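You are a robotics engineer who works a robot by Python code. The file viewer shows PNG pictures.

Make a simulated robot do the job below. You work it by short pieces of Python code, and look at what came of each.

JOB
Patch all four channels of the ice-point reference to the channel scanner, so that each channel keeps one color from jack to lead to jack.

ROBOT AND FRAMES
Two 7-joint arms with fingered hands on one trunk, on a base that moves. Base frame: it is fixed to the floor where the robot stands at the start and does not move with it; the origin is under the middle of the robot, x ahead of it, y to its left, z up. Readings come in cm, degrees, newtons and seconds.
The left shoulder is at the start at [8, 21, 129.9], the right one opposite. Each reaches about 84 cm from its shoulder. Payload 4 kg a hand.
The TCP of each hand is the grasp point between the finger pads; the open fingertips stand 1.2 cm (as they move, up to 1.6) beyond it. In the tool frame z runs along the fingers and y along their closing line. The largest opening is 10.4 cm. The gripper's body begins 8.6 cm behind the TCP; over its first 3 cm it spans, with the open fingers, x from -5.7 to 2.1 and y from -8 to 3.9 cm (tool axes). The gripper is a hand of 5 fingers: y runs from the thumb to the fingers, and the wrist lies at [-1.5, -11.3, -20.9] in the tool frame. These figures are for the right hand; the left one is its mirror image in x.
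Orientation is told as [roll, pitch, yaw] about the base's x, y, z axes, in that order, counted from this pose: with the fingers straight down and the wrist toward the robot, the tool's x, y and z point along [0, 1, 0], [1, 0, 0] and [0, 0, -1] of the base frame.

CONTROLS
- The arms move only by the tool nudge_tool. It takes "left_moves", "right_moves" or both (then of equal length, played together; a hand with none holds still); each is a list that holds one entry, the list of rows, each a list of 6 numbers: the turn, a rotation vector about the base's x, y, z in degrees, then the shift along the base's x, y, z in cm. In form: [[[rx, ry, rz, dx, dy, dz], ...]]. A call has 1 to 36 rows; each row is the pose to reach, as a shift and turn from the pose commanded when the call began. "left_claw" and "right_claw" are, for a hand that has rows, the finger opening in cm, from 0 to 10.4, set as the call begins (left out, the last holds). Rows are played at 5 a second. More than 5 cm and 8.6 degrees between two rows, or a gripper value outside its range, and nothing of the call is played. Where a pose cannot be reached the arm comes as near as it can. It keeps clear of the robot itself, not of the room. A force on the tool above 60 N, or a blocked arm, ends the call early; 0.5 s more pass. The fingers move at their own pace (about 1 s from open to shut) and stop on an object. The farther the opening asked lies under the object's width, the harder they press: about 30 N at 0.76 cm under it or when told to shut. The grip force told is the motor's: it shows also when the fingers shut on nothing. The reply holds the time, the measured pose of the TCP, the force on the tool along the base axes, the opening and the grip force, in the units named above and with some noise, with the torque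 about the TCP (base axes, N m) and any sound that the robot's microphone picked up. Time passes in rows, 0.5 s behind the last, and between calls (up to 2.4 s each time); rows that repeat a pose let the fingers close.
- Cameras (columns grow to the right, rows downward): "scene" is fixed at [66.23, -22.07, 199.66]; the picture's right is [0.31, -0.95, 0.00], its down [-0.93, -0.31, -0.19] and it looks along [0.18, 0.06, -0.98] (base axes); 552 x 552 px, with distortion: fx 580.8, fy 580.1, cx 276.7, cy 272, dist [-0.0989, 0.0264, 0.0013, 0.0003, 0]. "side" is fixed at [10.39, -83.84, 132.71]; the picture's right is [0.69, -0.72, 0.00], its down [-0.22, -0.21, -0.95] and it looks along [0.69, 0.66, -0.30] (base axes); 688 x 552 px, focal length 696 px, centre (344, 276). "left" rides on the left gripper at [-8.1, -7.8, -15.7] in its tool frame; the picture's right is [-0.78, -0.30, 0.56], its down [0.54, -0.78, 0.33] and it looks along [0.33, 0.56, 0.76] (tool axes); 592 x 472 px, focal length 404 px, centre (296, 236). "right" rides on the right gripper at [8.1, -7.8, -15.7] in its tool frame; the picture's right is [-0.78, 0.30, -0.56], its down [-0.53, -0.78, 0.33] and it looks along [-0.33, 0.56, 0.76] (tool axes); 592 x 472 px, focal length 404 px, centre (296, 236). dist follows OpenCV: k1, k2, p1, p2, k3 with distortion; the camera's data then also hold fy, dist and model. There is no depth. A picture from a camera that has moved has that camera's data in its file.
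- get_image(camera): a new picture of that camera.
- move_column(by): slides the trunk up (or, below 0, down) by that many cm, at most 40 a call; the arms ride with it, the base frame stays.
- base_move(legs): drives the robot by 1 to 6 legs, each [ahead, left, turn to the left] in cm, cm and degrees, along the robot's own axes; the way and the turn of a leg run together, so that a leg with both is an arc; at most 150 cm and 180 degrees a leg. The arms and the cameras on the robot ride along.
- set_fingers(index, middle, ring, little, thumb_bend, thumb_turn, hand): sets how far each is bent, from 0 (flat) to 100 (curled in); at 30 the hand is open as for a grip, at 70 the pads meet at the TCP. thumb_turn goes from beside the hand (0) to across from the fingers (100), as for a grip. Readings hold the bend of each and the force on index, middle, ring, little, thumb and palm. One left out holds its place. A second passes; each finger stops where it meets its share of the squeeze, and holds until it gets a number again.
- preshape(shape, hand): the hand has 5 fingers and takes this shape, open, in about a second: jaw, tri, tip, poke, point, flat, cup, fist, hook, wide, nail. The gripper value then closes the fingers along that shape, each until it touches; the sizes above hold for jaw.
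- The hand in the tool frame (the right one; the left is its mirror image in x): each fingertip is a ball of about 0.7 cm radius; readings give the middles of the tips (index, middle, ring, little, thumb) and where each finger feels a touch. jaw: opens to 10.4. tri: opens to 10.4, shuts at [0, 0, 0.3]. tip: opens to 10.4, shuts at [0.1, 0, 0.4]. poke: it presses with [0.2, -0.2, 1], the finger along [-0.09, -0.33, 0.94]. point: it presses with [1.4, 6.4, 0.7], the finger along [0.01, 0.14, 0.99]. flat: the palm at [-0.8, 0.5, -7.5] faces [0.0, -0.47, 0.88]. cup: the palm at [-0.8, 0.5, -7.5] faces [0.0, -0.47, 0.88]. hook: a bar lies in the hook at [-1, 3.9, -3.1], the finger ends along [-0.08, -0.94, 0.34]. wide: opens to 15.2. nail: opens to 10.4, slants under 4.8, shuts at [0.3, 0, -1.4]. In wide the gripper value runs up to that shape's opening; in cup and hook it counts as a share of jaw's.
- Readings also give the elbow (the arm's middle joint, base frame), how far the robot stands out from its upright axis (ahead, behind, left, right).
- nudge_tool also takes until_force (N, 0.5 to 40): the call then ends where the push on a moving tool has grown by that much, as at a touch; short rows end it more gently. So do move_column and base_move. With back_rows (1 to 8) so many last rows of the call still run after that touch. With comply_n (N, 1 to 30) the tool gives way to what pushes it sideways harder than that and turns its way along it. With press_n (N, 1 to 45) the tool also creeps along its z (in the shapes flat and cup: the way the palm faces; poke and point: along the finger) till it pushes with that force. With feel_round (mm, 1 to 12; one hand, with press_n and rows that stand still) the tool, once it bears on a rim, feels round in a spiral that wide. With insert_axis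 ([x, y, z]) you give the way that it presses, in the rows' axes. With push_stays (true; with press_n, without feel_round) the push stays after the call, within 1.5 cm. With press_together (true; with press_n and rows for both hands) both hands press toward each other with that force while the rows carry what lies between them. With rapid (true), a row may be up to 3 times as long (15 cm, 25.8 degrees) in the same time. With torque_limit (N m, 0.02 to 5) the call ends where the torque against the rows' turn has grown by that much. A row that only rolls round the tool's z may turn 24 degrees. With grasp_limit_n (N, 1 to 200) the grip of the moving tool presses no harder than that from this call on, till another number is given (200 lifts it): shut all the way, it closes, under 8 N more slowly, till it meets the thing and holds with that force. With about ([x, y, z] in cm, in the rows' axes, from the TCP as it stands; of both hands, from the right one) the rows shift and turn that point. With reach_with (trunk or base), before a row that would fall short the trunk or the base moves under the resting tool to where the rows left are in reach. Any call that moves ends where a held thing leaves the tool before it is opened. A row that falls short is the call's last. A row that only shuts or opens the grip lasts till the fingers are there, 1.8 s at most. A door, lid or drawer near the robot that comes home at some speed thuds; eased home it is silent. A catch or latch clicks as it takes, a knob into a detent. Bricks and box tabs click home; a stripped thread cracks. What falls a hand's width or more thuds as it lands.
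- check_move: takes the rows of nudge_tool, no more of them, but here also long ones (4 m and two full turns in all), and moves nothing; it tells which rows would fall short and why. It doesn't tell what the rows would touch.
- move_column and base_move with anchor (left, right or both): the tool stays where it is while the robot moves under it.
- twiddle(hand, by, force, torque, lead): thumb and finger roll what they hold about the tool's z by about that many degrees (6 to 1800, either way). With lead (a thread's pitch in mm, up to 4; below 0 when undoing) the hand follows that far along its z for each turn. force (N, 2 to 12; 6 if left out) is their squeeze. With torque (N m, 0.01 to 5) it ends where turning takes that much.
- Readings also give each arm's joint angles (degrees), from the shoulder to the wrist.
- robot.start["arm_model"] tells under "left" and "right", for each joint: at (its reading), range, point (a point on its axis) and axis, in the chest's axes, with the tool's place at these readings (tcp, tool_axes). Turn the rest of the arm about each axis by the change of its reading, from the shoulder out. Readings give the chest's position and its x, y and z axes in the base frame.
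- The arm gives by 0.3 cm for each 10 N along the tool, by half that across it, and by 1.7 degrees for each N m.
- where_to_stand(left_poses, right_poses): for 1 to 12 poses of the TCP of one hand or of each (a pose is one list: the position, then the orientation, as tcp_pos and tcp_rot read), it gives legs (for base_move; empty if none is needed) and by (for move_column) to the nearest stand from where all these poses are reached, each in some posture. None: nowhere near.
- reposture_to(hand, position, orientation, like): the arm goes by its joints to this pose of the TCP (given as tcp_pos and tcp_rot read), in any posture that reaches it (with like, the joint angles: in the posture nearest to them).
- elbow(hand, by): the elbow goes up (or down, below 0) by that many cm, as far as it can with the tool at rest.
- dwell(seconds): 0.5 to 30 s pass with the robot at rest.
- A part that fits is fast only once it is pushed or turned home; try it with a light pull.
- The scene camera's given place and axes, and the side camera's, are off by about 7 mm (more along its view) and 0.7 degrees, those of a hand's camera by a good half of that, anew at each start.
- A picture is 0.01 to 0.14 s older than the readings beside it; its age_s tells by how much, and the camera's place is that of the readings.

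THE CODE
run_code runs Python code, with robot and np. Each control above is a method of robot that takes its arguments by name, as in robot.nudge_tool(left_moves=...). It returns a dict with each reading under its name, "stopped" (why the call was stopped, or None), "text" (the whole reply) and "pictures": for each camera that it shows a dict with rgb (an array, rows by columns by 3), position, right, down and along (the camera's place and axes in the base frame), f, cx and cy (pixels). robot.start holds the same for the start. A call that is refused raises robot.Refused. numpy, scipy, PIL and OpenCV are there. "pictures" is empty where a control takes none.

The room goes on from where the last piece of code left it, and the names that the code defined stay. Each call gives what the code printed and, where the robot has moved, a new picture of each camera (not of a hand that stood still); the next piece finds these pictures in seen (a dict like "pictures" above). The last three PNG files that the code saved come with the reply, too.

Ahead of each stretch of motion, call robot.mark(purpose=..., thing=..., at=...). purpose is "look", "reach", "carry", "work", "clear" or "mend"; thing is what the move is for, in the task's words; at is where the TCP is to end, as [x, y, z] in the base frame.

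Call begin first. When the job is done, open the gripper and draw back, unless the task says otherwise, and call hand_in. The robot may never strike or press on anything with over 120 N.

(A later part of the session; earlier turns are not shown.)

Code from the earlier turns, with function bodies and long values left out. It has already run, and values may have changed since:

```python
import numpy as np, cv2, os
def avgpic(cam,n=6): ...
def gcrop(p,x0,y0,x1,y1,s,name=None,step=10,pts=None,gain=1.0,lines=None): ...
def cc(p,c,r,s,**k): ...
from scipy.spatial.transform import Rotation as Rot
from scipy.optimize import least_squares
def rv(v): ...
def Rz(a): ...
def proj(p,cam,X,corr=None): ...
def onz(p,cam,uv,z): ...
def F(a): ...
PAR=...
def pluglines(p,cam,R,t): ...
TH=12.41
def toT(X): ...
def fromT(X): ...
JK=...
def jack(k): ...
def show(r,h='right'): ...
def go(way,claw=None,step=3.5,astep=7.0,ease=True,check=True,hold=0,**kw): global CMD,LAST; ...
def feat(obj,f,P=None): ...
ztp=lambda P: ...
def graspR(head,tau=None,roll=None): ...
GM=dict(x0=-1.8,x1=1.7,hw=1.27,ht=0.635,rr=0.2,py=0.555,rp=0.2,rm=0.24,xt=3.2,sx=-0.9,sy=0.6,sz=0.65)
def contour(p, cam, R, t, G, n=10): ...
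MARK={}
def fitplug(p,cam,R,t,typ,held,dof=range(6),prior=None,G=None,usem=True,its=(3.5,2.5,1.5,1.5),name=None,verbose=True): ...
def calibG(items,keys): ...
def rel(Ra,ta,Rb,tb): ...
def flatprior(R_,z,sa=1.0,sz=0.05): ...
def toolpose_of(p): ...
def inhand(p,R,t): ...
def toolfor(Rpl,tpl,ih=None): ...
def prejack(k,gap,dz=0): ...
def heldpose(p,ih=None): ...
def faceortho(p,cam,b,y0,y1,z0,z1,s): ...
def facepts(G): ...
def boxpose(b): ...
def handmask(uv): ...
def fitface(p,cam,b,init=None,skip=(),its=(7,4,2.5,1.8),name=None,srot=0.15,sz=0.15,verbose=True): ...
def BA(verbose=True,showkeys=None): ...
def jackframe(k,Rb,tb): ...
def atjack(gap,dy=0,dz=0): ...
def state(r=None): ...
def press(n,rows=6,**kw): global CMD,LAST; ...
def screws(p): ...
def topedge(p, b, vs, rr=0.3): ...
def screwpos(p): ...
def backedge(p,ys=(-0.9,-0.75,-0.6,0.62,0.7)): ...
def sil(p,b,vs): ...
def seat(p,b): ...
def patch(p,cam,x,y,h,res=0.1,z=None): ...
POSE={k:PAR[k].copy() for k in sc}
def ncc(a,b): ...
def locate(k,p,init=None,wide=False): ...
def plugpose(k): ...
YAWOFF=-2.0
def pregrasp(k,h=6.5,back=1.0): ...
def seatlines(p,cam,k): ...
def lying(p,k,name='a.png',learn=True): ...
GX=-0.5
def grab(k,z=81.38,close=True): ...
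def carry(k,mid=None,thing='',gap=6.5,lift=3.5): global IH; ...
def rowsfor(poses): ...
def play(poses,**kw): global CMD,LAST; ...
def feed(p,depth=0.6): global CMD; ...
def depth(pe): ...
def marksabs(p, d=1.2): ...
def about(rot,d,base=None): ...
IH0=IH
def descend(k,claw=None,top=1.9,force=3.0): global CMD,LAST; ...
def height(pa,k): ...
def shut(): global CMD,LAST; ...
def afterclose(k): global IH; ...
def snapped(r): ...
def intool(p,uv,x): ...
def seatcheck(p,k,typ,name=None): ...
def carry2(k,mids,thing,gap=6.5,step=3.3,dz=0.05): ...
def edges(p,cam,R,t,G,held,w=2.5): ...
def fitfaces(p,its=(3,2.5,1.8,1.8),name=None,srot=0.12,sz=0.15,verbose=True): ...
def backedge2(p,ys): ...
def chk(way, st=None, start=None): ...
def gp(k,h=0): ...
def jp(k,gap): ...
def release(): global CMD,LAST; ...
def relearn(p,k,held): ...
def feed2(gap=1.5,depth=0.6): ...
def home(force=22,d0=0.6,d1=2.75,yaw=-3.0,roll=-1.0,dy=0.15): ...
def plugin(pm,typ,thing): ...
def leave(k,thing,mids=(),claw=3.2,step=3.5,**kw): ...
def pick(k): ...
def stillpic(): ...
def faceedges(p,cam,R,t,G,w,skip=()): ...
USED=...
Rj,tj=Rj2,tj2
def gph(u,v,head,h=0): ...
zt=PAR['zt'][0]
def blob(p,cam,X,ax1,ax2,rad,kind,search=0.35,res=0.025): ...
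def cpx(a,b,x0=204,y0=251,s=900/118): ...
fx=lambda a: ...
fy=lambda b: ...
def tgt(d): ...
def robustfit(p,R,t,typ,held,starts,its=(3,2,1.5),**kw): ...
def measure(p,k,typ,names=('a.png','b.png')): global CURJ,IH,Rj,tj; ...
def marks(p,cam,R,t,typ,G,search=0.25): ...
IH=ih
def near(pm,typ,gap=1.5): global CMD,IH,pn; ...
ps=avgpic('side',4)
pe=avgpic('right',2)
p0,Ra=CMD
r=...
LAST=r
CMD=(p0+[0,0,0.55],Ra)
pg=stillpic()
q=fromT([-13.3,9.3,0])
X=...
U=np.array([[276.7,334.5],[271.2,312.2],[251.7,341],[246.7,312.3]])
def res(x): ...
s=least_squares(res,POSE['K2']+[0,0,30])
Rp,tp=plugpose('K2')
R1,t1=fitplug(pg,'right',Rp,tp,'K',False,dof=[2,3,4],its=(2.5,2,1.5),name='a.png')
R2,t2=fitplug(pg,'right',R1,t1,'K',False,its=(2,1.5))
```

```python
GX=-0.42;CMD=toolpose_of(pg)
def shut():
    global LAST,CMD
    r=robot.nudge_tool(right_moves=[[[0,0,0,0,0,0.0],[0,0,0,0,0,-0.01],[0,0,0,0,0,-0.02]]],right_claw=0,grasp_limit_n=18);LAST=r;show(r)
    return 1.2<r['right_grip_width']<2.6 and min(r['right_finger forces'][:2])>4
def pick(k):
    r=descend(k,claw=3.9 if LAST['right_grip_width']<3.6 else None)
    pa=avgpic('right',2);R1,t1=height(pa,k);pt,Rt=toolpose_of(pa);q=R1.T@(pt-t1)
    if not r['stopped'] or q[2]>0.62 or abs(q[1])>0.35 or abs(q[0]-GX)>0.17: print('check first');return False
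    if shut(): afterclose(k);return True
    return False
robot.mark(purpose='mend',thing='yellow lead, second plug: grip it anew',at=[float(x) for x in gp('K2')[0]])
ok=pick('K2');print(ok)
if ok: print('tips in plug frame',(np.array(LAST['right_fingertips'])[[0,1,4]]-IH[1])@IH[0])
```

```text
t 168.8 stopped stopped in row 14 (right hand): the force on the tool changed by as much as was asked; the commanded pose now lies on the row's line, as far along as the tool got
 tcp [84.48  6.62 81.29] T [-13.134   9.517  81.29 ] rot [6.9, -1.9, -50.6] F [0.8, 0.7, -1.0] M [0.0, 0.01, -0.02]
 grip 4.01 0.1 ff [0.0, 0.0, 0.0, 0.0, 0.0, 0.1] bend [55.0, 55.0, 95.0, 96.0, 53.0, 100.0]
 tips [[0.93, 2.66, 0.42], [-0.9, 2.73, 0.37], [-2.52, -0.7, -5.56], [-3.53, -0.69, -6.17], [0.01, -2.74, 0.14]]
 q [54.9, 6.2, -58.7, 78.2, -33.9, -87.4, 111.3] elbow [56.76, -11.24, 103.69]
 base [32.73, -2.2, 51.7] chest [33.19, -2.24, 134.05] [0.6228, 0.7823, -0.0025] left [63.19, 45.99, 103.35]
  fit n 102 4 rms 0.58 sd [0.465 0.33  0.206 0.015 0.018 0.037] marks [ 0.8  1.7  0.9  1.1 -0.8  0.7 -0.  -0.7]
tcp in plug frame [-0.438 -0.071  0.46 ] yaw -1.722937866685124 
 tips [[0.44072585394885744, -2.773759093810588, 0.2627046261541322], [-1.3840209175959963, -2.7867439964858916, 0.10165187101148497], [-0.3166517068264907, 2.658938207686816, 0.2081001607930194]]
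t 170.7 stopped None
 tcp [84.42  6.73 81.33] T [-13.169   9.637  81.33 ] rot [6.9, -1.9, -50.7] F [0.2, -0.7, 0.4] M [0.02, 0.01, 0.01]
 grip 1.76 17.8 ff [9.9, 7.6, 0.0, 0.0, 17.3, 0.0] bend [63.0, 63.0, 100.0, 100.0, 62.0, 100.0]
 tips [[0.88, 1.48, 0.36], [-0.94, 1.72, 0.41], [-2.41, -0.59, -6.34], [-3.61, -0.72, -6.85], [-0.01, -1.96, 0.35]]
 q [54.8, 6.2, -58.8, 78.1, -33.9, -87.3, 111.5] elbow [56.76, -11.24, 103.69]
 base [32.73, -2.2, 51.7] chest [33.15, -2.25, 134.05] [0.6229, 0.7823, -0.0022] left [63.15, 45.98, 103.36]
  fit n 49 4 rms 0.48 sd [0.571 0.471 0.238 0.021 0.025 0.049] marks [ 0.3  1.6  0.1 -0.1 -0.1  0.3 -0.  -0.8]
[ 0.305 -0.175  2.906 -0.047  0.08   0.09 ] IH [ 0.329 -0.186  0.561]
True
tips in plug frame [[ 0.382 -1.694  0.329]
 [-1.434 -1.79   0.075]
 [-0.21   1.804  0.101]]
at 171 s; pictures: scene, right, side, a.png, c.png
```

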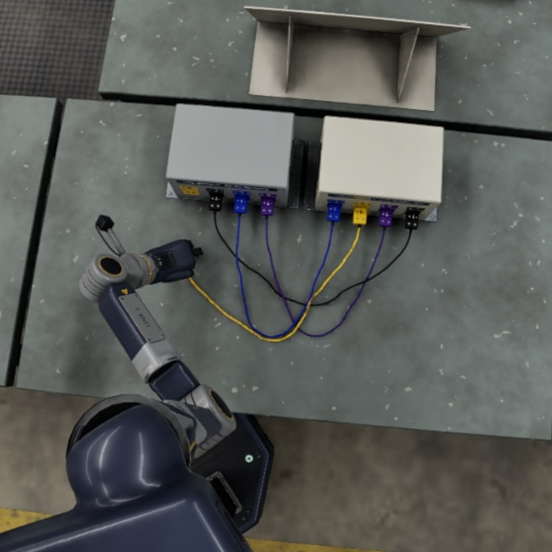

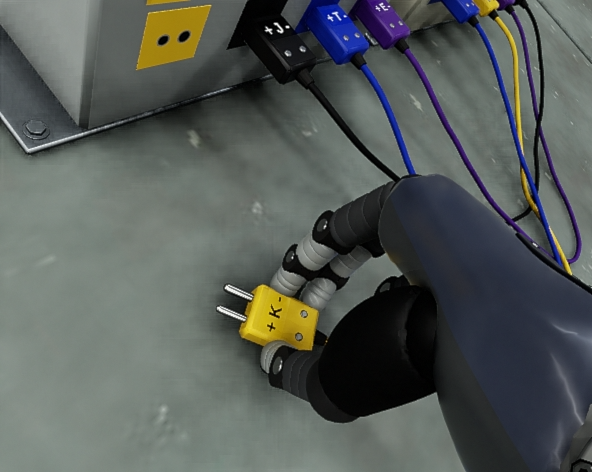

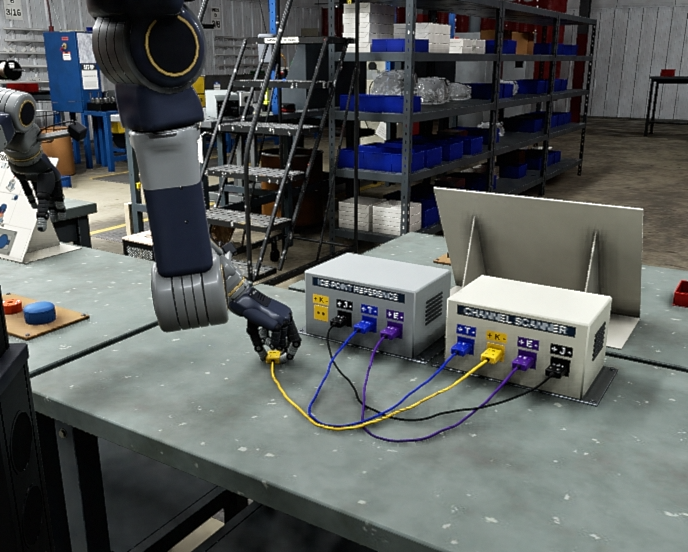

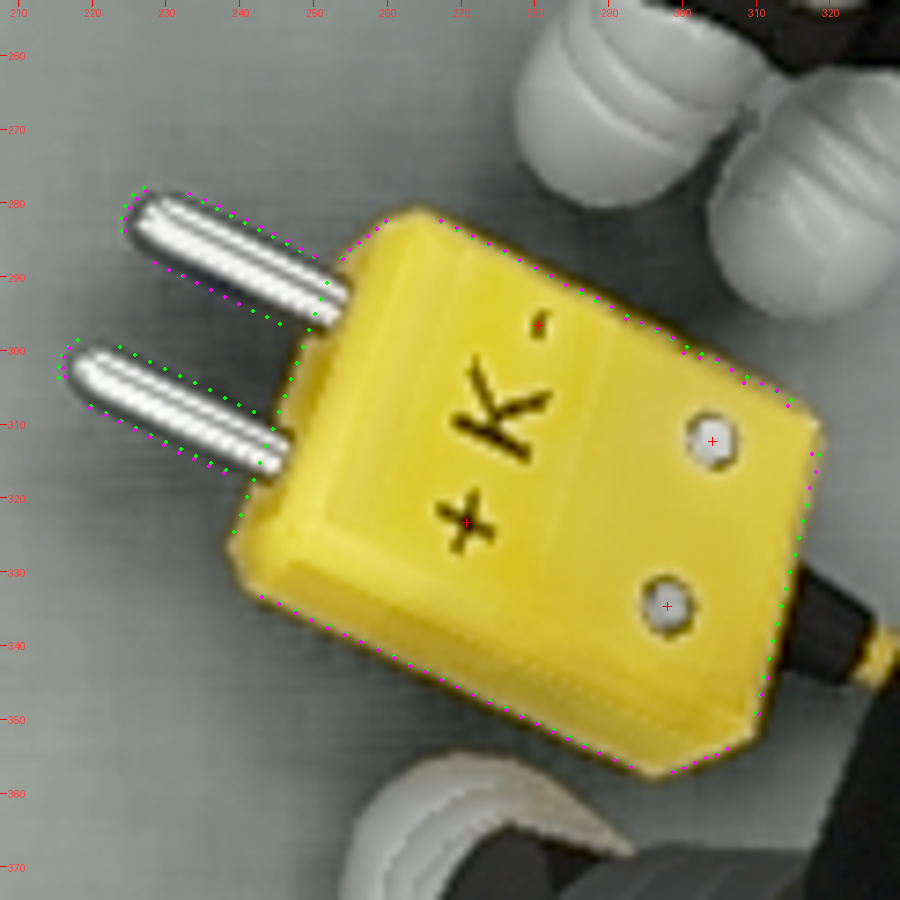

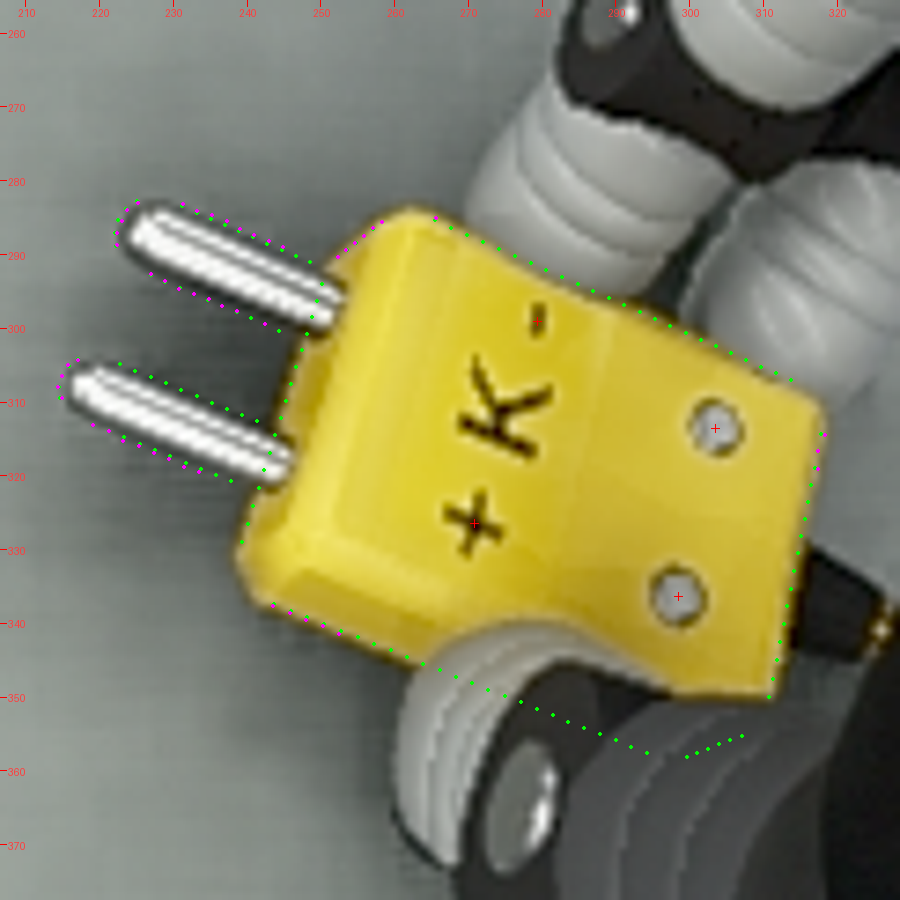

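```python
r=carry2('iK',[(0.15,-13,9.5,83.3),(0.7,-11.6,8.7,85.6)],'yellow lead, second plug, to the ice-point reference K jack',step=1.6)
if not r['stopped']:
    pm=stillpic(); measure(pm,'iK','K'); print(IH[1],Rot.from_matrix(IH0[0].T@IH[0]).as_rotvec(degrees=True))
    print('tips in plug frame',(np.array(LAST['right_fingertips'])[[0,1,4]]-IH[1])@IH[0])
    pts=[proj(pm,'right',tj+Rj@[0,s*GM['py'],0])[0] for s in(1,-1)]
    cc(pm,proj(pm,'right',tj)[0],45,10,gain=1.4,pts=pts).save('b.png')
```

```text
rows 7 err [-0.109  0.015  0.089] [ 0.006  0.154 -0.009]
t 172.5 stopped None
 tcp [87.68  5.79 86.09] T [-10.187   8.018  86.09 ] rot [6.6, -2.2, -82.6] F [-0.2, 0.2, 0.0] M [-0.01, -0.05, -0.03]
 grip 1.76 18.3 ff [9.7, 7.6, 0.0, 0.0, 17.2, 0.0] bend [63.0, 63.0, 100.0, 100.0, 62.0, 100.0]
 tips [[0.88, 1.48, 0.36], [-0.94, 1.72, 0.41], [-2.49, -0.5, -6.53], [-3.71, -0.59, -6.99], [-0.01, -1.96, 0.35]]
 q [37.7, 25.0, -45.9, 68.3, -14.0, -111.1, 135.3] elbow [65.77, -8.05, 106.36]
 base [32.73, -2.2, 51.7] chest [33.2, -2.23, 134.05] [0.6228, 0.7824, -0.0026] left [63.17, 45.96, 103.37]
waited 4 1.96985754985755
  score 104.1
  fit n 65 4 rms 0.41 sd [0.596 0.482 0.234 0.02  0.025 0.049] marks [ 0.1  1.   0.1  0.2  0.  -0.1  0.7 -1.5]
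 plug change in hand [-0.016  0.861 -0.013 -0.033 -0.029 -0.072]
  face n [('ice', 67)] inl 61 rms 0.43 x [-0.016 -0.032 -0.003 -0.205  0.043  0.037] sd [0.109 0.098 0.048 0.036 0.044 0.071]
 plug in jack frame: rot [-0.053  1.026 -0.008] tip mid [-6.467 -0.047 -0.224]  jack vs model [-0.197  0.037  0.041]
 picture pose - reading [-0.026 -0.018 -0.197] [-0.092 -0.032  0.011]  reading - cmd [-0.103  0.038  0.089]
[ 0.29  -0.157  0.63 ] [ 1.013 -2.046  0.393]
tips in plug frame [[ 0.41  -1.665  0.406]
 [-1.403 -1.762  0.124]
 [-0.18   1.833  0.17 ]]
at 173 s; pictures: scene, right, side, a.png, b.png
```

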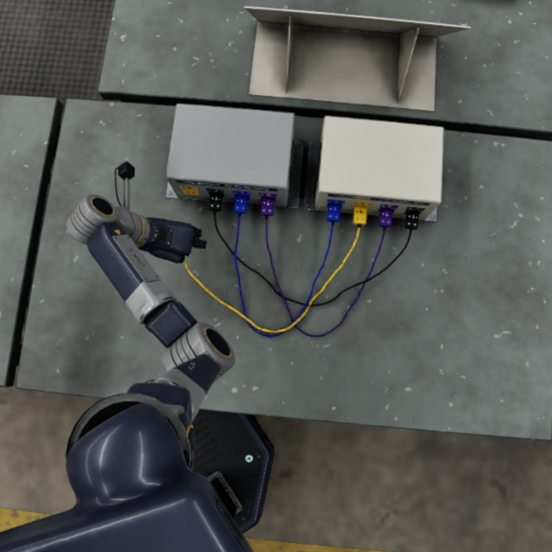

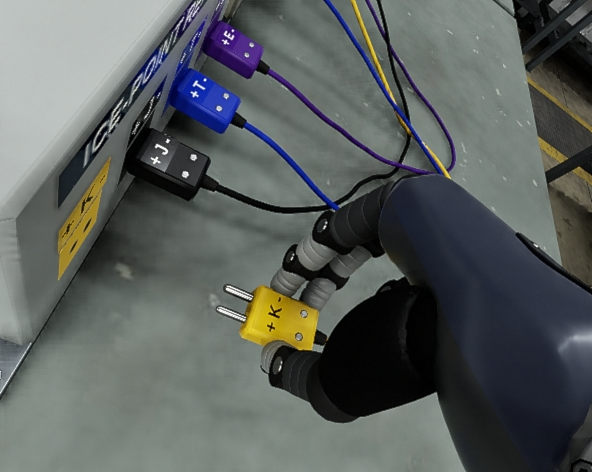

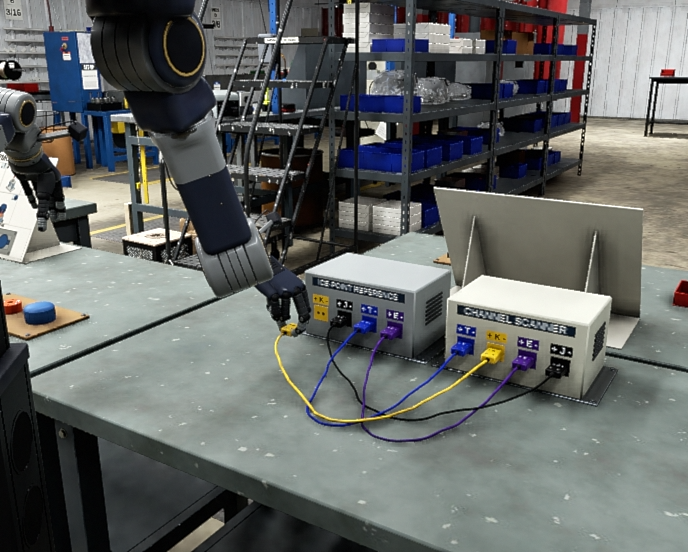

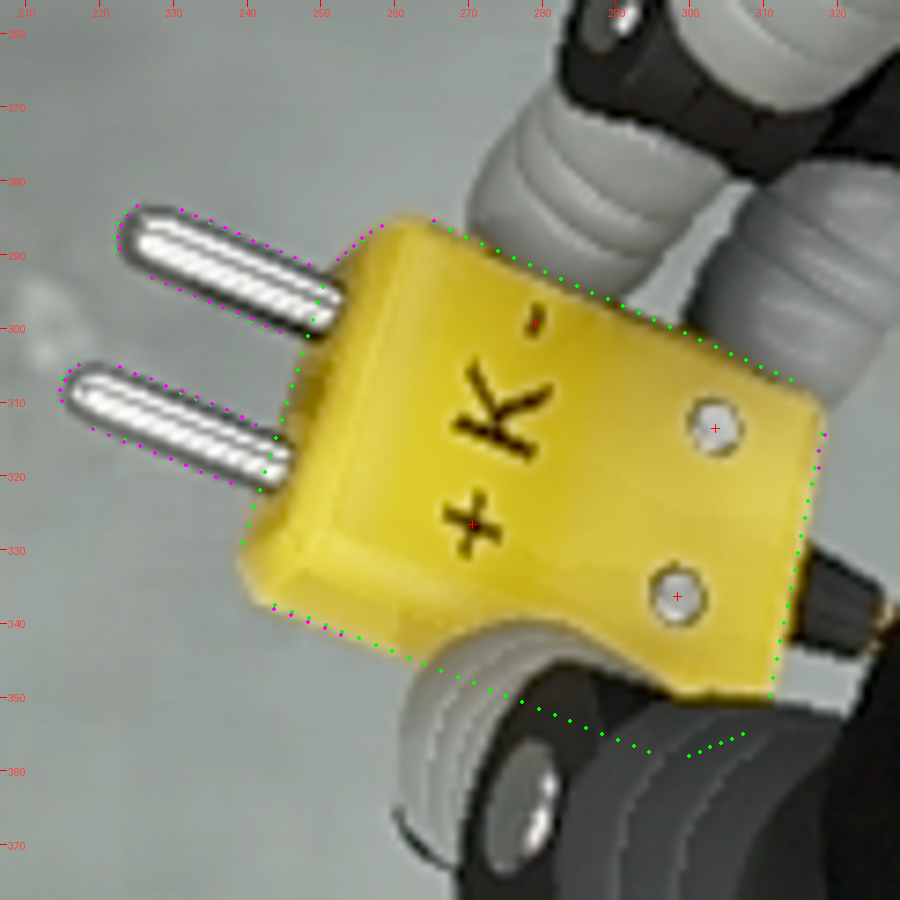

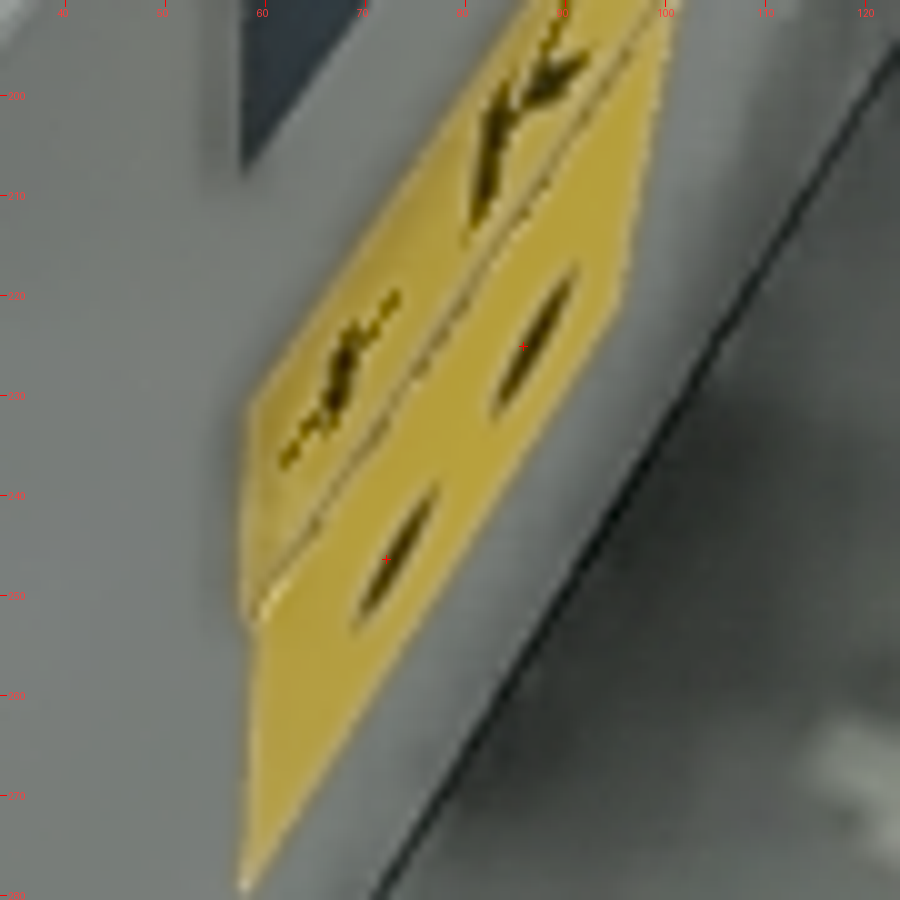

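```python
def screwfit(p):
    Rh,th=heldpose(p);mk=[m for m in marks(p,'right',Rh,th,'K',GM,0.45) if m[0][0]=='s']
    if len(mk)<2: return None
    X=np.array([m[1] for m in mk]);U=np.array([m[2] for m in mk])
    s=least_squares(lambda x:(proj(p,'right',X@(Rh@rv([0,0,x[0]])).T+th+Rh@[x[1],x[2],0])-U).ravel(),np.zeros(3))
    R1=Rh@rv([0,0,s.x[0]]);t1=th+Rh@[s.x[1],s.x[2],0]
    print(' screws: change in hand',s.x,'res',s.fun.round(1),'yaw in jack',rel(Rj,tj,R1,t1)[2].round(1),'tip',Rj.T@(t1+R1@[3.2,0,0]-tj));return s.x
def home(force=22,d0=0.6,d1=2.75,yaw=-3.0,roll=-1.0,dy=0.15,**kw):
    f0=-(Rj.T@np.array(LAST['right_ft_force']))[0];base=CMD
    ds=[d0+0.35,d0+0.7,d0+1.0,d0+1.3];ds+=list(np.arange(ds[-1]+0.21,d1+0.01,0.21));poses=[]
    for d in ds:
        f=np.clip((d-d0)/1.2,0,1);poses.append(about([roll*f,0,yaw*f],[d-d0,dy*f,0.03*f],base))
    return play(poses,until_force=max(5,force-max(f0,0)),**kw)
robot.mark(purpose='work',thing='yellow lead, second plug, into the ice-point reference K jack',at=[float(x) for x in atjack(-1.5)[0]])
if near(pm,'K'):
    r=feed2();pe=avgpic('right',2);x=screwfit(pe)
    if not r['stopped'] and abs((Rj.T@np.array(r['right_ft_force']))[0])<4 and x is not None and abs(x[0])<4.5 and abs(x[1])<0.22:
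        r=home(grasp_limit_n=26);print('snap' in r['text']);pe=avgpic('right',2);screwfit(pe)
    gcrop(pe,240,240,370,380,6,'a.png',gain=1.7,lines=pluglines(pe,'right',Rj,tj+Rj@[-1.7,0,0]))
```

```text
rows 4 err [-0.002 -0.044  0.154] [-0.062  0.132  0.115]
t 173.7 stopped None
 tcp [92.49  6.82 86.21] T [-5.268  7.991 86.21 ] rot [7.5, -2.2, -82.5] F [0.2, -0.1, -1.7] M [-0.01, -0.01, -0.03]
 grip 1.76 18.3 ff [9.6, 7.7, 0.0, 0.1, 17.2, 0.1] bend [63.0, 63.0, 100.0, 100.0, 62.0, 100.0]
 tips [[0.88, 1.48, 0.36], [-0.94, 1.72, 0.41], [-2.49, -0.5, -6.53], [-3.71, -0.59, -6.99], [-0.01, -1.96, 0.35]]
 q [34.2, 32.8, -43.0, 57.8, -10.9, -106.4, 134.7] elbow [69.01, -6.24, 108.07]
 base [32.73, -2.2, 51.7] chest [33.22, -2.22, 134.05] [0.6228, 0.7823, -0.0027] left [63.18, 45.96, 103.37]
 => tip in jack frame [-1.513 -0.036  0.146] rot [-0.032  0.142  0.115] F [ 0.173 -0.14  -1.7  ] M [-0.012 -0.008 -0.03 ]
["right joints allow a turn about the tool's z of: [50.0, -310.0]"]
  score 91.1
  fit n 53 4 rms 0.46 sd [0.571 0.477 0.24  0.019 0.022 0.043] marks [-0.   1.4  0.1  0.2 -0.2 -0.3  0.8 -1.4]
 change in hand [-0.007 -0.078 -0.087  0.008  0.01   0.019] tip [0.008 0.003 0.024]
t 175.5 stopped None
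 tcp [94.47  7.24 86.18] T [-3.244  7.975 86.18 ] rot [7.5, -2.0, -82.6] F [-2.4, -0.2, 0.1] M [-0.01, 0.04, 0.01]
 grip 1.72 17.7 ff [9.5, 8.0, 0.0, 0.0, 17.4, 0.1] bend [63.0, 63.0, 100.0, 100.0, 62.0, 100.0]
 tips [[0.88, 1.48, 0.36], [-0.94, 1.72, 0.41], [-2.49, -0.5, -6.53], [-3.71, -0.59, -6.99], [-0.1, -2.0, 0.26]]
 q [33.2, 36.9, -43.5, 51.8, -8.1, -103.8, 134.9] elbow [70.49, -5.5, 109.08]
 base [32.73, -2.2, 51.7] chest [33.17, -2.24, 134.09] [0.6229, 0.7823, -0.0024] left [63.14, 45.95, 103.38]
 => tip in jack frame [ 0.519 -0.046  0.139] rot [ 0.16   0.047 -0.071] F [-2.388  0.314  0.101] M [-0.001  0.041  0.01 ]
["right joints allow a turn about the tool's z of: [50.0, -290.0]"]
 screws: change in hand [ 0.039 -0.028 -0.006] res [-0.1  0.1  0.1 -0.1] yaw in jack -0.0 tip [ 0.69  -0.125 -0.013]
t 177.5 stopped None
 tcp [96.03  7.79 86.14] T [-1.603  8.177 86.14 ] rot [7.1, -3.3, -85.7] F [-14.7, -6.9, 2.7] M [0.01, 0.03, 0.03]
 grip 1.62 26.4 ff [14.8, 13.2, 0.0, 0.0, 24.7, 0.1] bend [63.0, 62.0, 100.0, 100.0, 62.0, 100.0]
 tips [[0.57, 1.45, 0.4], [-1.12, 1.7, 0.38], [-2.5, -0.41, -6.5], [-3.71, -0.51, -7.08], [-0.34, -1.82, 0.19]]
 q [28.5, 42.4, -40.9, 41.2, -5.8, -102.3, 137.3] elbow [72.35, -3.29, 110.77]
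 base [32.72, -2.2, 51.7] chest [32.84, -2.49, 134.07] [0.6229, 0.7823, -0.0004] left [63.01, 45.76, 103.3]
 => tip in jack frame [ 2.155 -0.048  0.065] rot [-1.088  0.585 -3.19 ] F [-15.828  -3.623   2.706] M [0.016 0.027 0.03 ]
["right joints allow a turn about the tool's z of: [50.0, -260.0]", 'heard: snap']
True
at 178 s; pictures: scene, right, side, c.png, a.png
```

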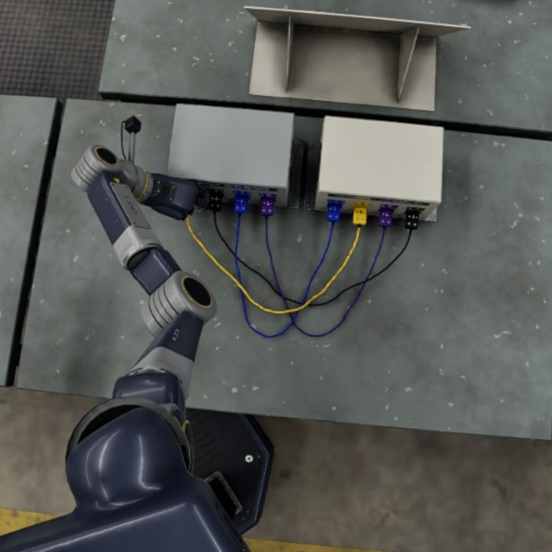

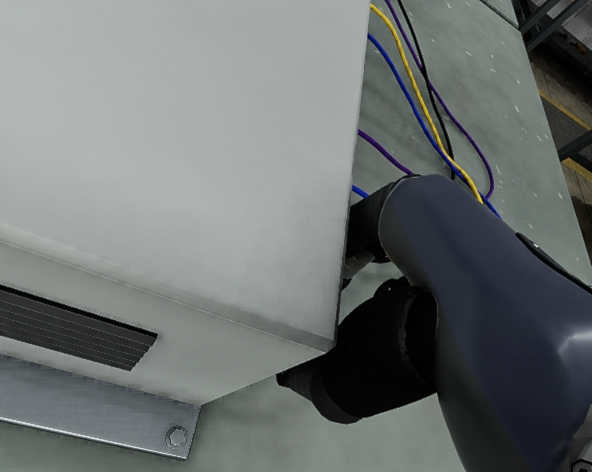

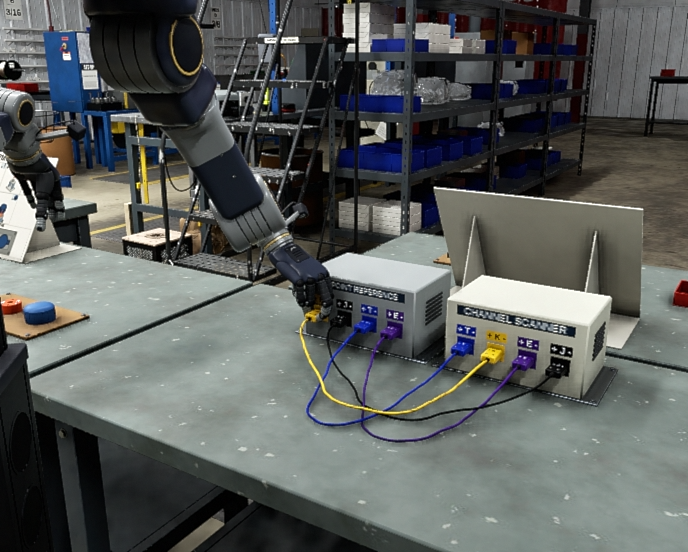

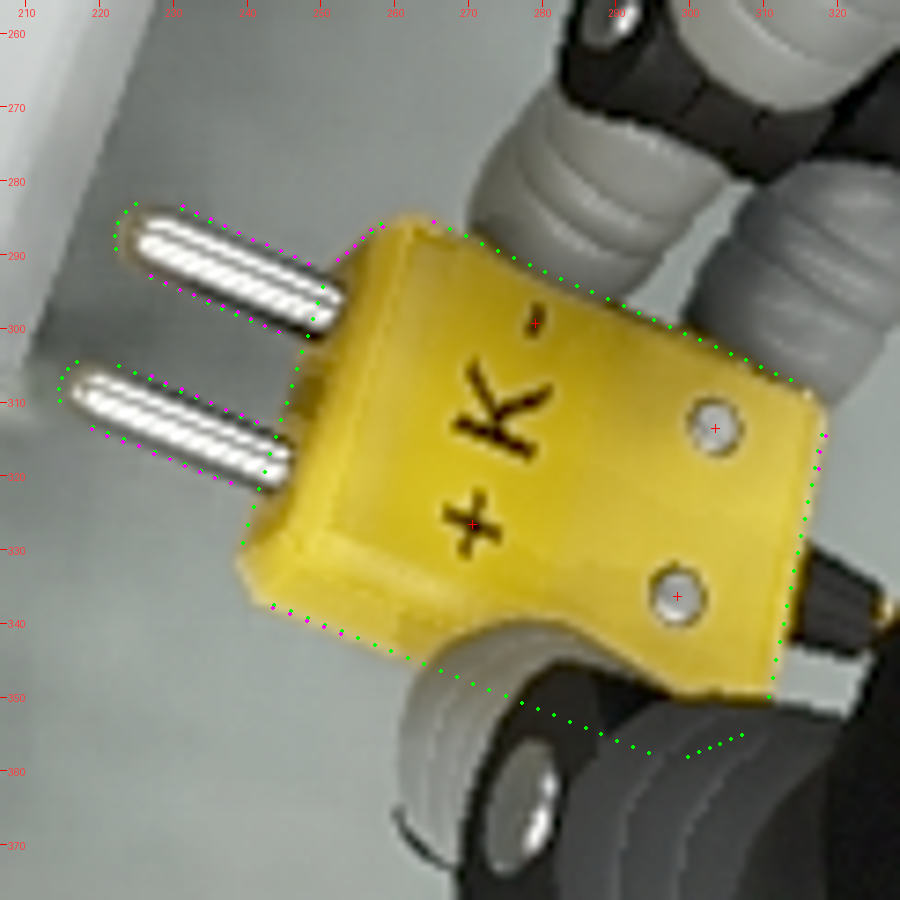

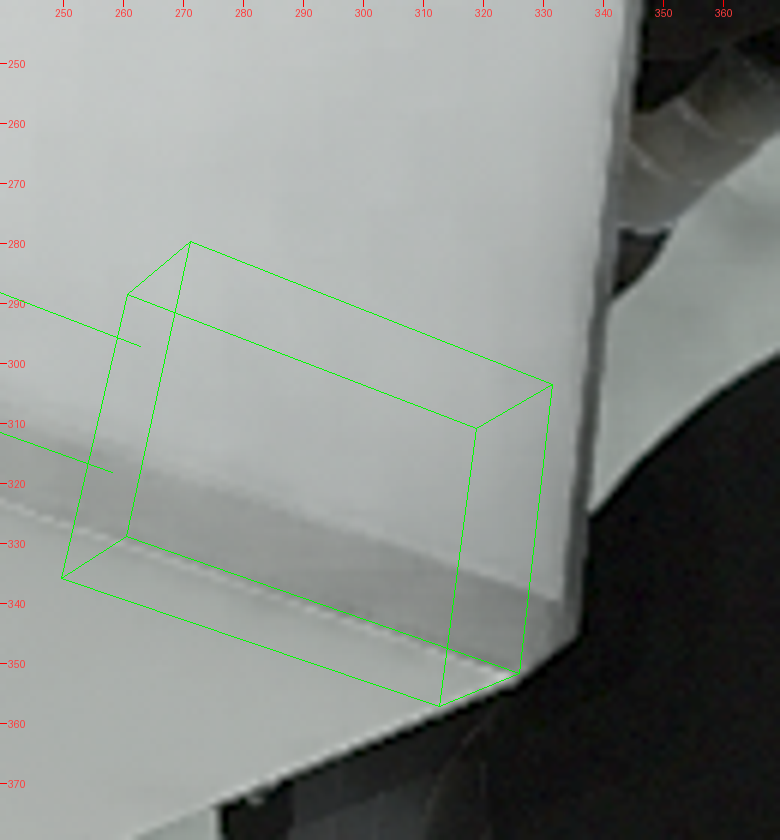

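```python
USED.add('iK')
robot.mark(purpose='clear',thing='the seated yellow plug',at=[float(x) for x in fromT([-26,8,101])])
release()
p,R=CMD
r=go([(p+Rj@[-0.9,0,2.8],R),(fromT([-11,8.3,92]),rv([0,0,6])@R)],claw=3.3)
pf=avgpic('right',3)
for k in('iK','iJ','iT','iE'):
    try: seatcheck(pf,k,k[1],name='a.png' if k=='iK' else None)
    except Exception as e: print(k,e)
```

```text
unloaded F [-4.758 -0.706  0.002] T [-1.91   8.224 86.25 ]
rows 5 err [ 0.174 -0.24   0.02 ] [-0.141 -0.331 -0.084]
t 179.6 stopped None
 tcp [87.    5.65 92.02] T [-10.882   8.028  92.02 ] rot [7.9, -3.2, -79.4] F [-1.0, 0.3, 0.2] M [0.0, 0.02, 0.02]
 grip 3.29 0.0 ff [0.0, 0.1, 0.0, 0.0, 0.1, 0.1] bend [57.0, 58.0, 95.0, 97.0, 57.0, 100.0]
 tips [[0.97, 2.29, 0.41], [-0.92, 2.39, 0.39], [-2.49, -0.7, -5.61], [-3.79, -0.77, -6.34], [-0.02, -2.44, 0.32]]
 q [15.9, 19.2, -13.0, 80.7, -35.3, -115.4, 118.0] elbow [60.79, -5.16, 104.95]
 base [32.73, -2.2, 51.7] chest [32.97, -2.4, 134.03] [0.6229, 0.7823, -0.0022] left [63.3, 45.79, 103.35]
  face n [('ice', 111)] inl 105 rms 0.47 x [-0.028 -0.042  0.091  0.003 -0.094  0.041] sd [0.107 0.09  0.039 0.041 0.039 0.073]
iK screws in jack frame (flush: -2.58) [array([-2.627,  0.619,  0.632]), array([-2.644, -0.576,  0.631])]
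  face n [('ice', 111)] inl 105 rms 0.47 x [-0.028 -0.042  0.091  0.003 -0.094  0.041] sd [0.107 0.09  0.039 0.041 0.039 0.073]
iJ screws in jack frame (flush: -2.58) [array([-2.62 ,  0.512,  0.632]), array([-2.59 , -0.678,  0.631])]
  face n [('ice', 111)] inl 105 rms 0.47 x [-0.028 -0.042  0.091  0.003 -0.094  0.041] sd [0.107 0.09  0.039 0.041 0.039 0.073]
iT screws in jack frame (flush: -2.58) [array([-2.609,  0.703,  0.632]), array([-2.64 , -0.499,  0.631])]
  face n [('ice', 111)] inl 105 rms 0.47 x [-0.028 -0.042  0.091  0.003 -0.094  0.041] sd [0.107 0.09  0.039 0.041 0.039 0.073]
iE screws in jack frame (flush: -2.58) [array([-2.624,  0.6  ,  0.632]), array([-2.608, -0.605,  0.631])]
at 180 s; pictures: scene, right, side, a.png
```

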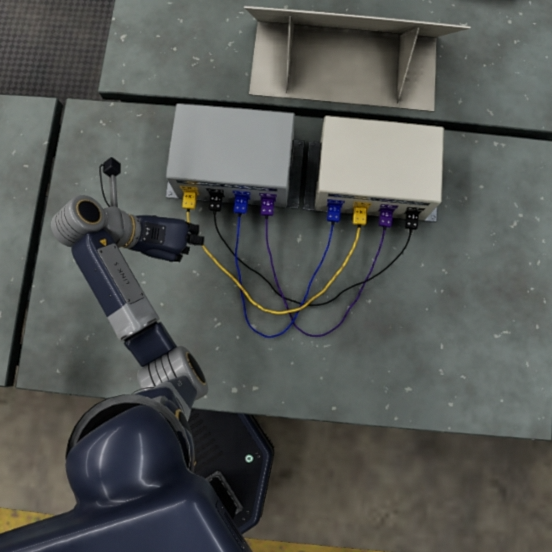

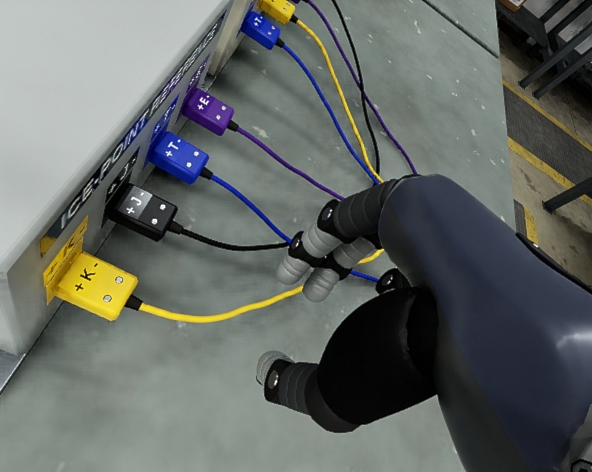

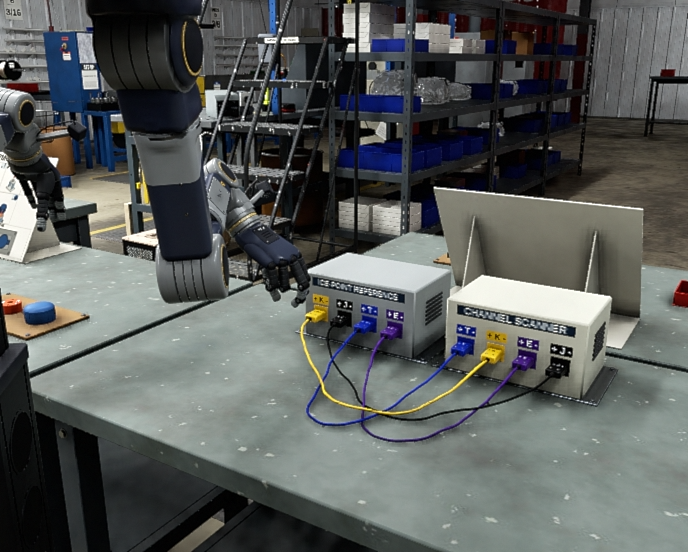

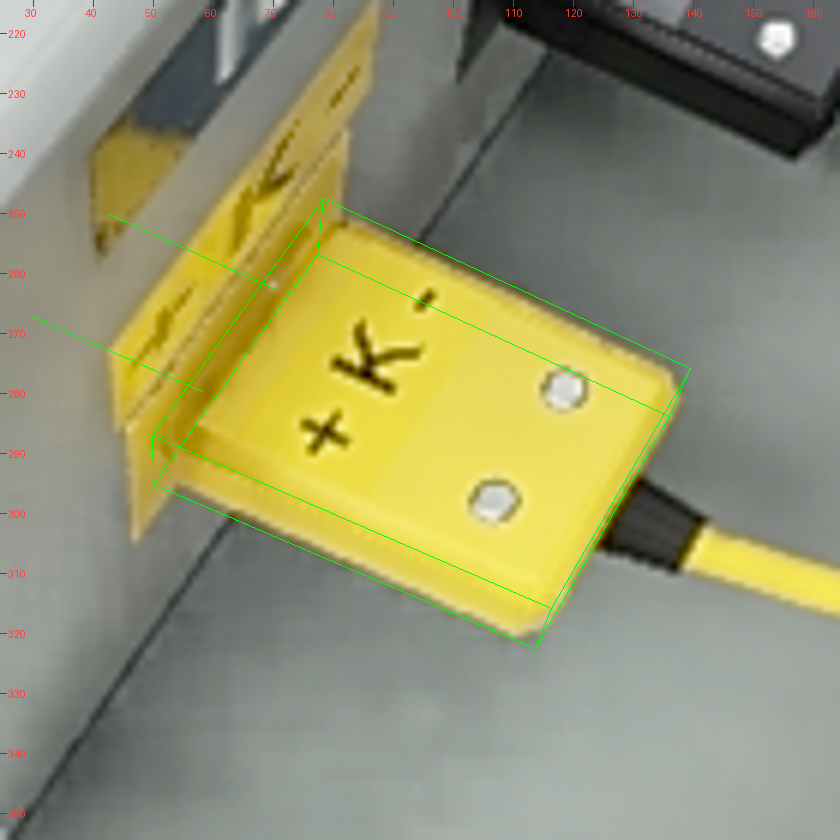

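```python
p,R=CMD
r=go([(fromT([-18,6,96.5]),rv([0,0,3])@R),(fromT([-27,2,102]),rv([0,0,6])@R)],claw=10.4,step=4.0,grasp_limit_n=200)
ps=avgpic('side',8);psc=avgpic('scene',8);pf=avgpic('right',3)
KS=['iK','iJ','iT','iE','sT','sK','sE','sJ']
gcrop(psc,165,175,440,240,5,'a.png',gain=1.5,step=50,lines=sum([seatlines(psc,'scene',k) for k in KS],[]))
gcrop(ps,290,265,600,400,4.4,'b.png',gain=1.3,step=50)
gcrop(pf,0,0,592,472,2,'c.png',gain=1.2,step=100)
for k in KS:
    Rb=Rz(PAR[JK[k][0]][2]);t0=jack(k)+Rb@[-1.7,0,0]
    ms=[(Rb.T@(onz(psc,'scene',m[2],t0[2]+0.63)-jack(k)))[:2] for m in marks(psc,'scene',Rb,t0,k[1],GM,0.5) if m[0][0]=='s']
    print(k,np.round(ms,2).tolist())
```

```text
rows 7 err [ 0.166 -0.209 -0.07 ] [-0.202 -0.373 -0.184]
t 182.3 stopped None
 tcp [ 72.72  -3.91 101.93] T [-26.882   1.76  101.93 ] rot [7.9, -3.3, -73.5] F [-0.3, 0.6, -0.6] M [-0.02, -0.01, 0.0]
 grip 9.67 0.1 ff [0.0, 0.0, 0.0, 0.0, 0.1, 0.0] bend [31.0, 30.0, 95.0, 96.0, 34.0, 98.0]
 tips [[0.81, 5.78, 0.37], [-0.87, 5.88, 0.42], [-2.5, -0.62, -5.57], [-3.58, -0.88, -6.18], [0.04, -5.91, 0.2]]
 q [-100.1, 28.2, 110.7, 127.9, -72.4, -107.4, 85.4] elbow [40.37, -4.18, 107.92]
 base [32.73, -2.2, 51.7] chest [33.08, -2.3, 134.07] [0.6229, 0.7823, -0.0019] left [63.09, 45.92, 103.38]
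iK [[-2.64, 0.59], [-2.63, -0.55]]
iJ [[-2.65, 0.52], [-2.61, -0.7]]
iT [[-2.62, 0.68], [-2.63, -0.52]]
iE [[-2.69, 0.64], [-2.64, -0.59]]
sT [[-2.68, 0.74], [-2.68, -0.49]]
sK [[-2.66, 0.58], [-2.67, -0.52]]
sE [[-2.68, 0.74], [-2.77, -0.43]]
sJ [[-2.65, 0.75], [-2.74, -0.46]]
at 186 s; pictures: scene, right, side, a.png, b.png, c.png
```

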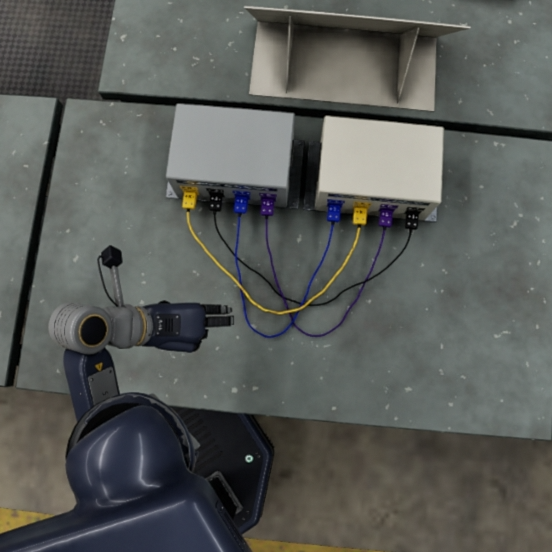

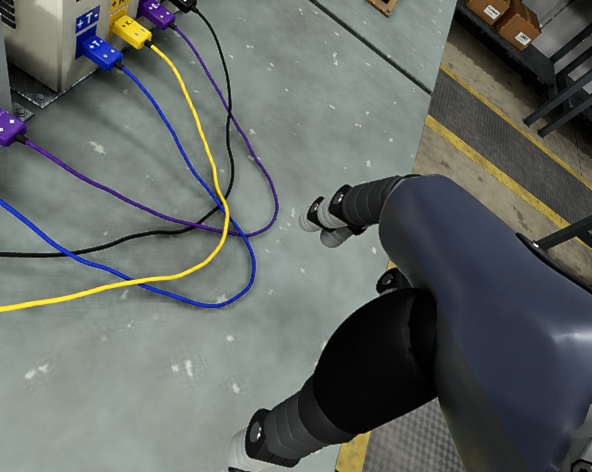

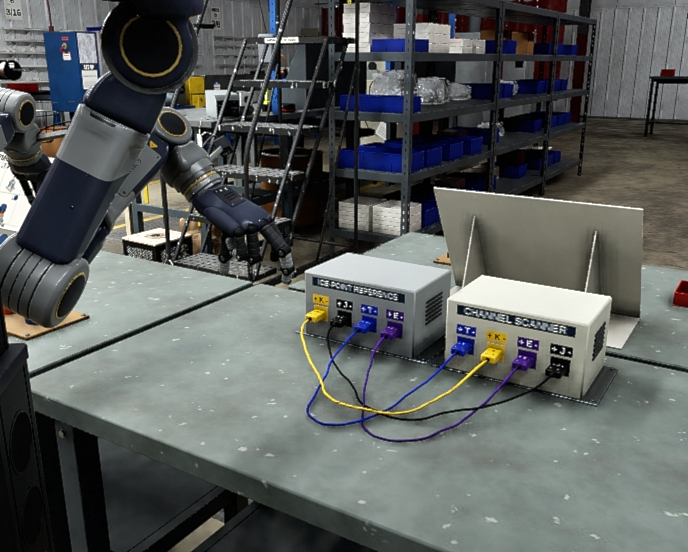

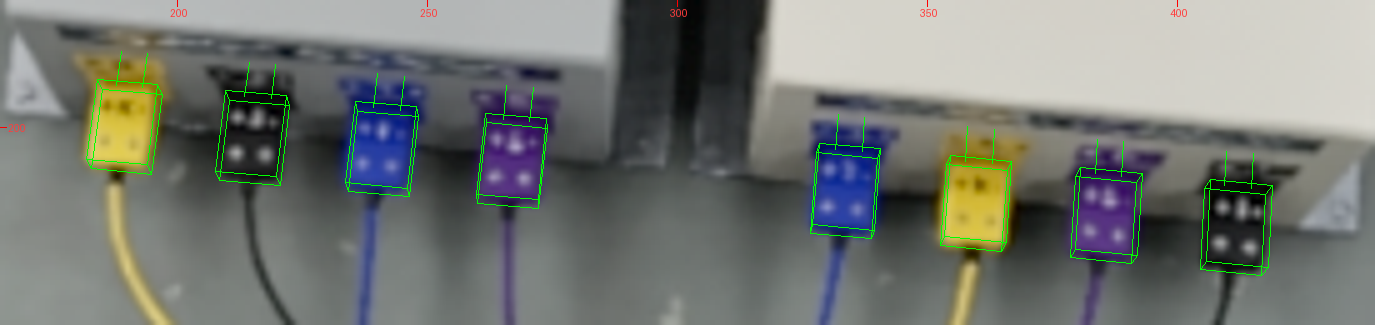

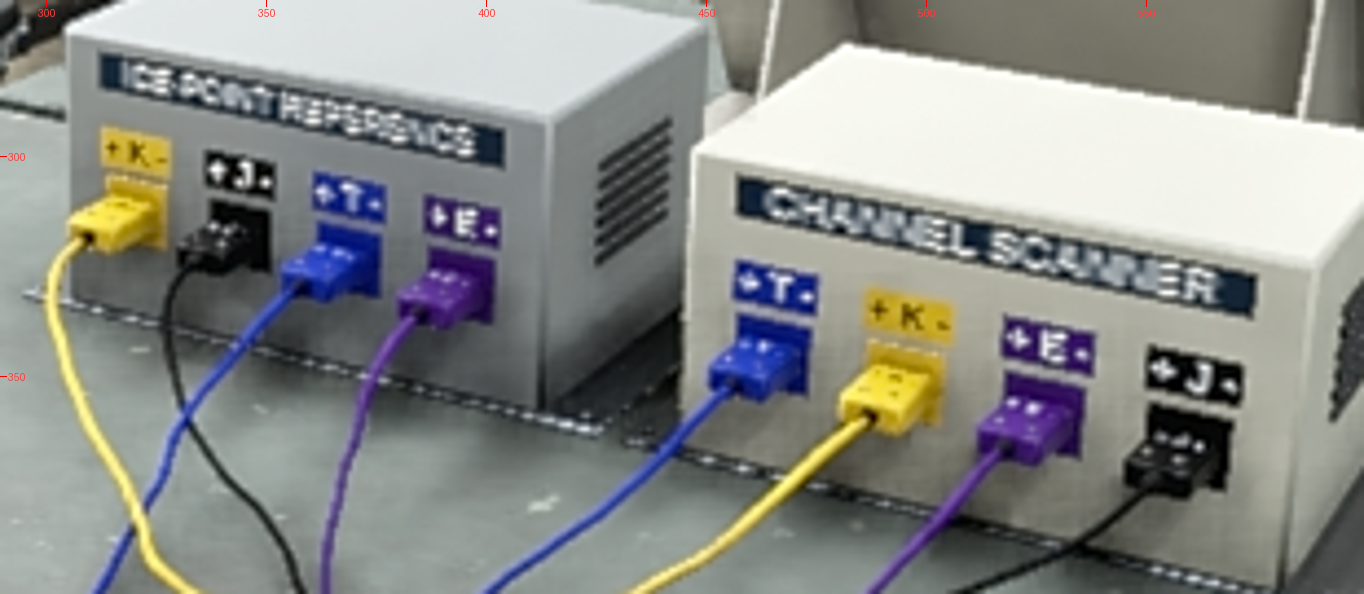

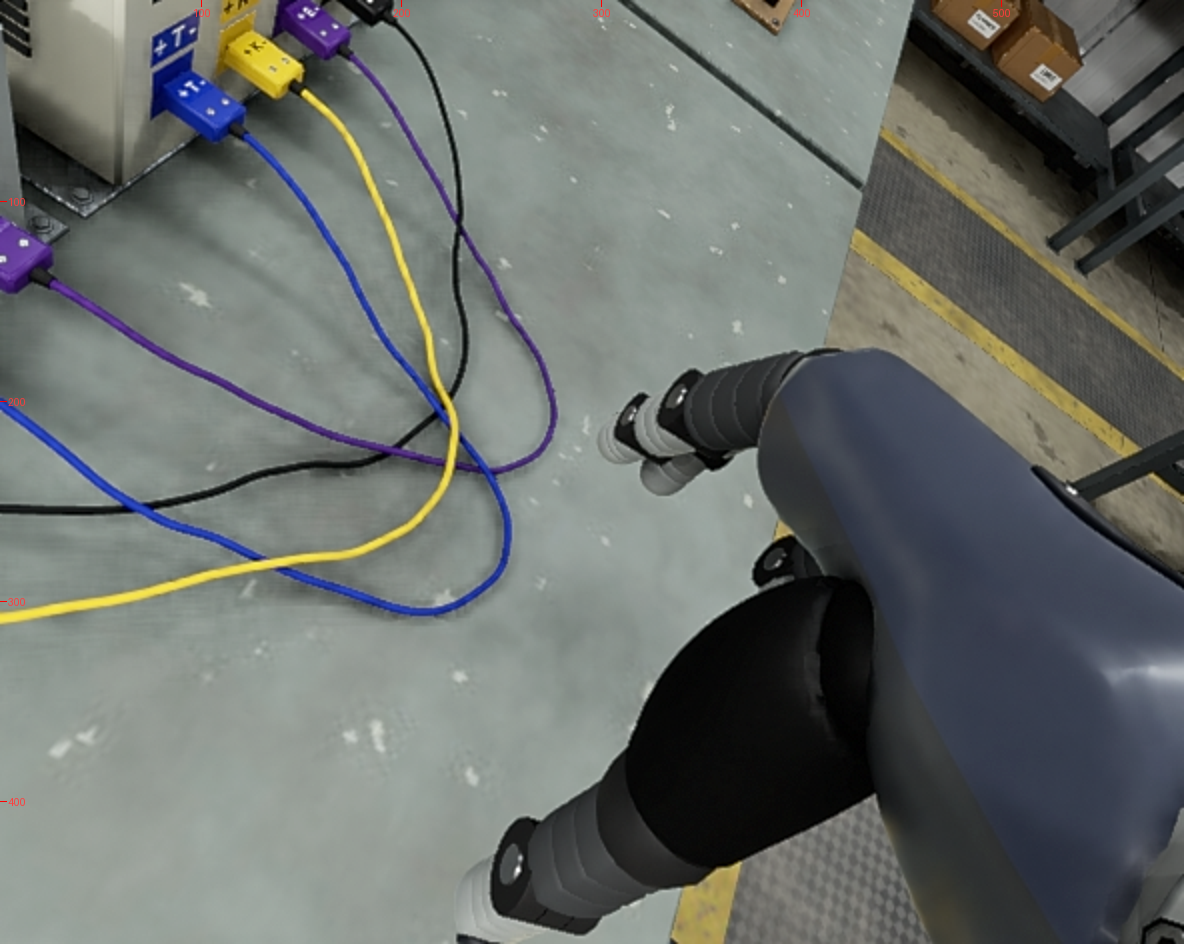

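Request:
hand_in()

```text
Handed in.
```

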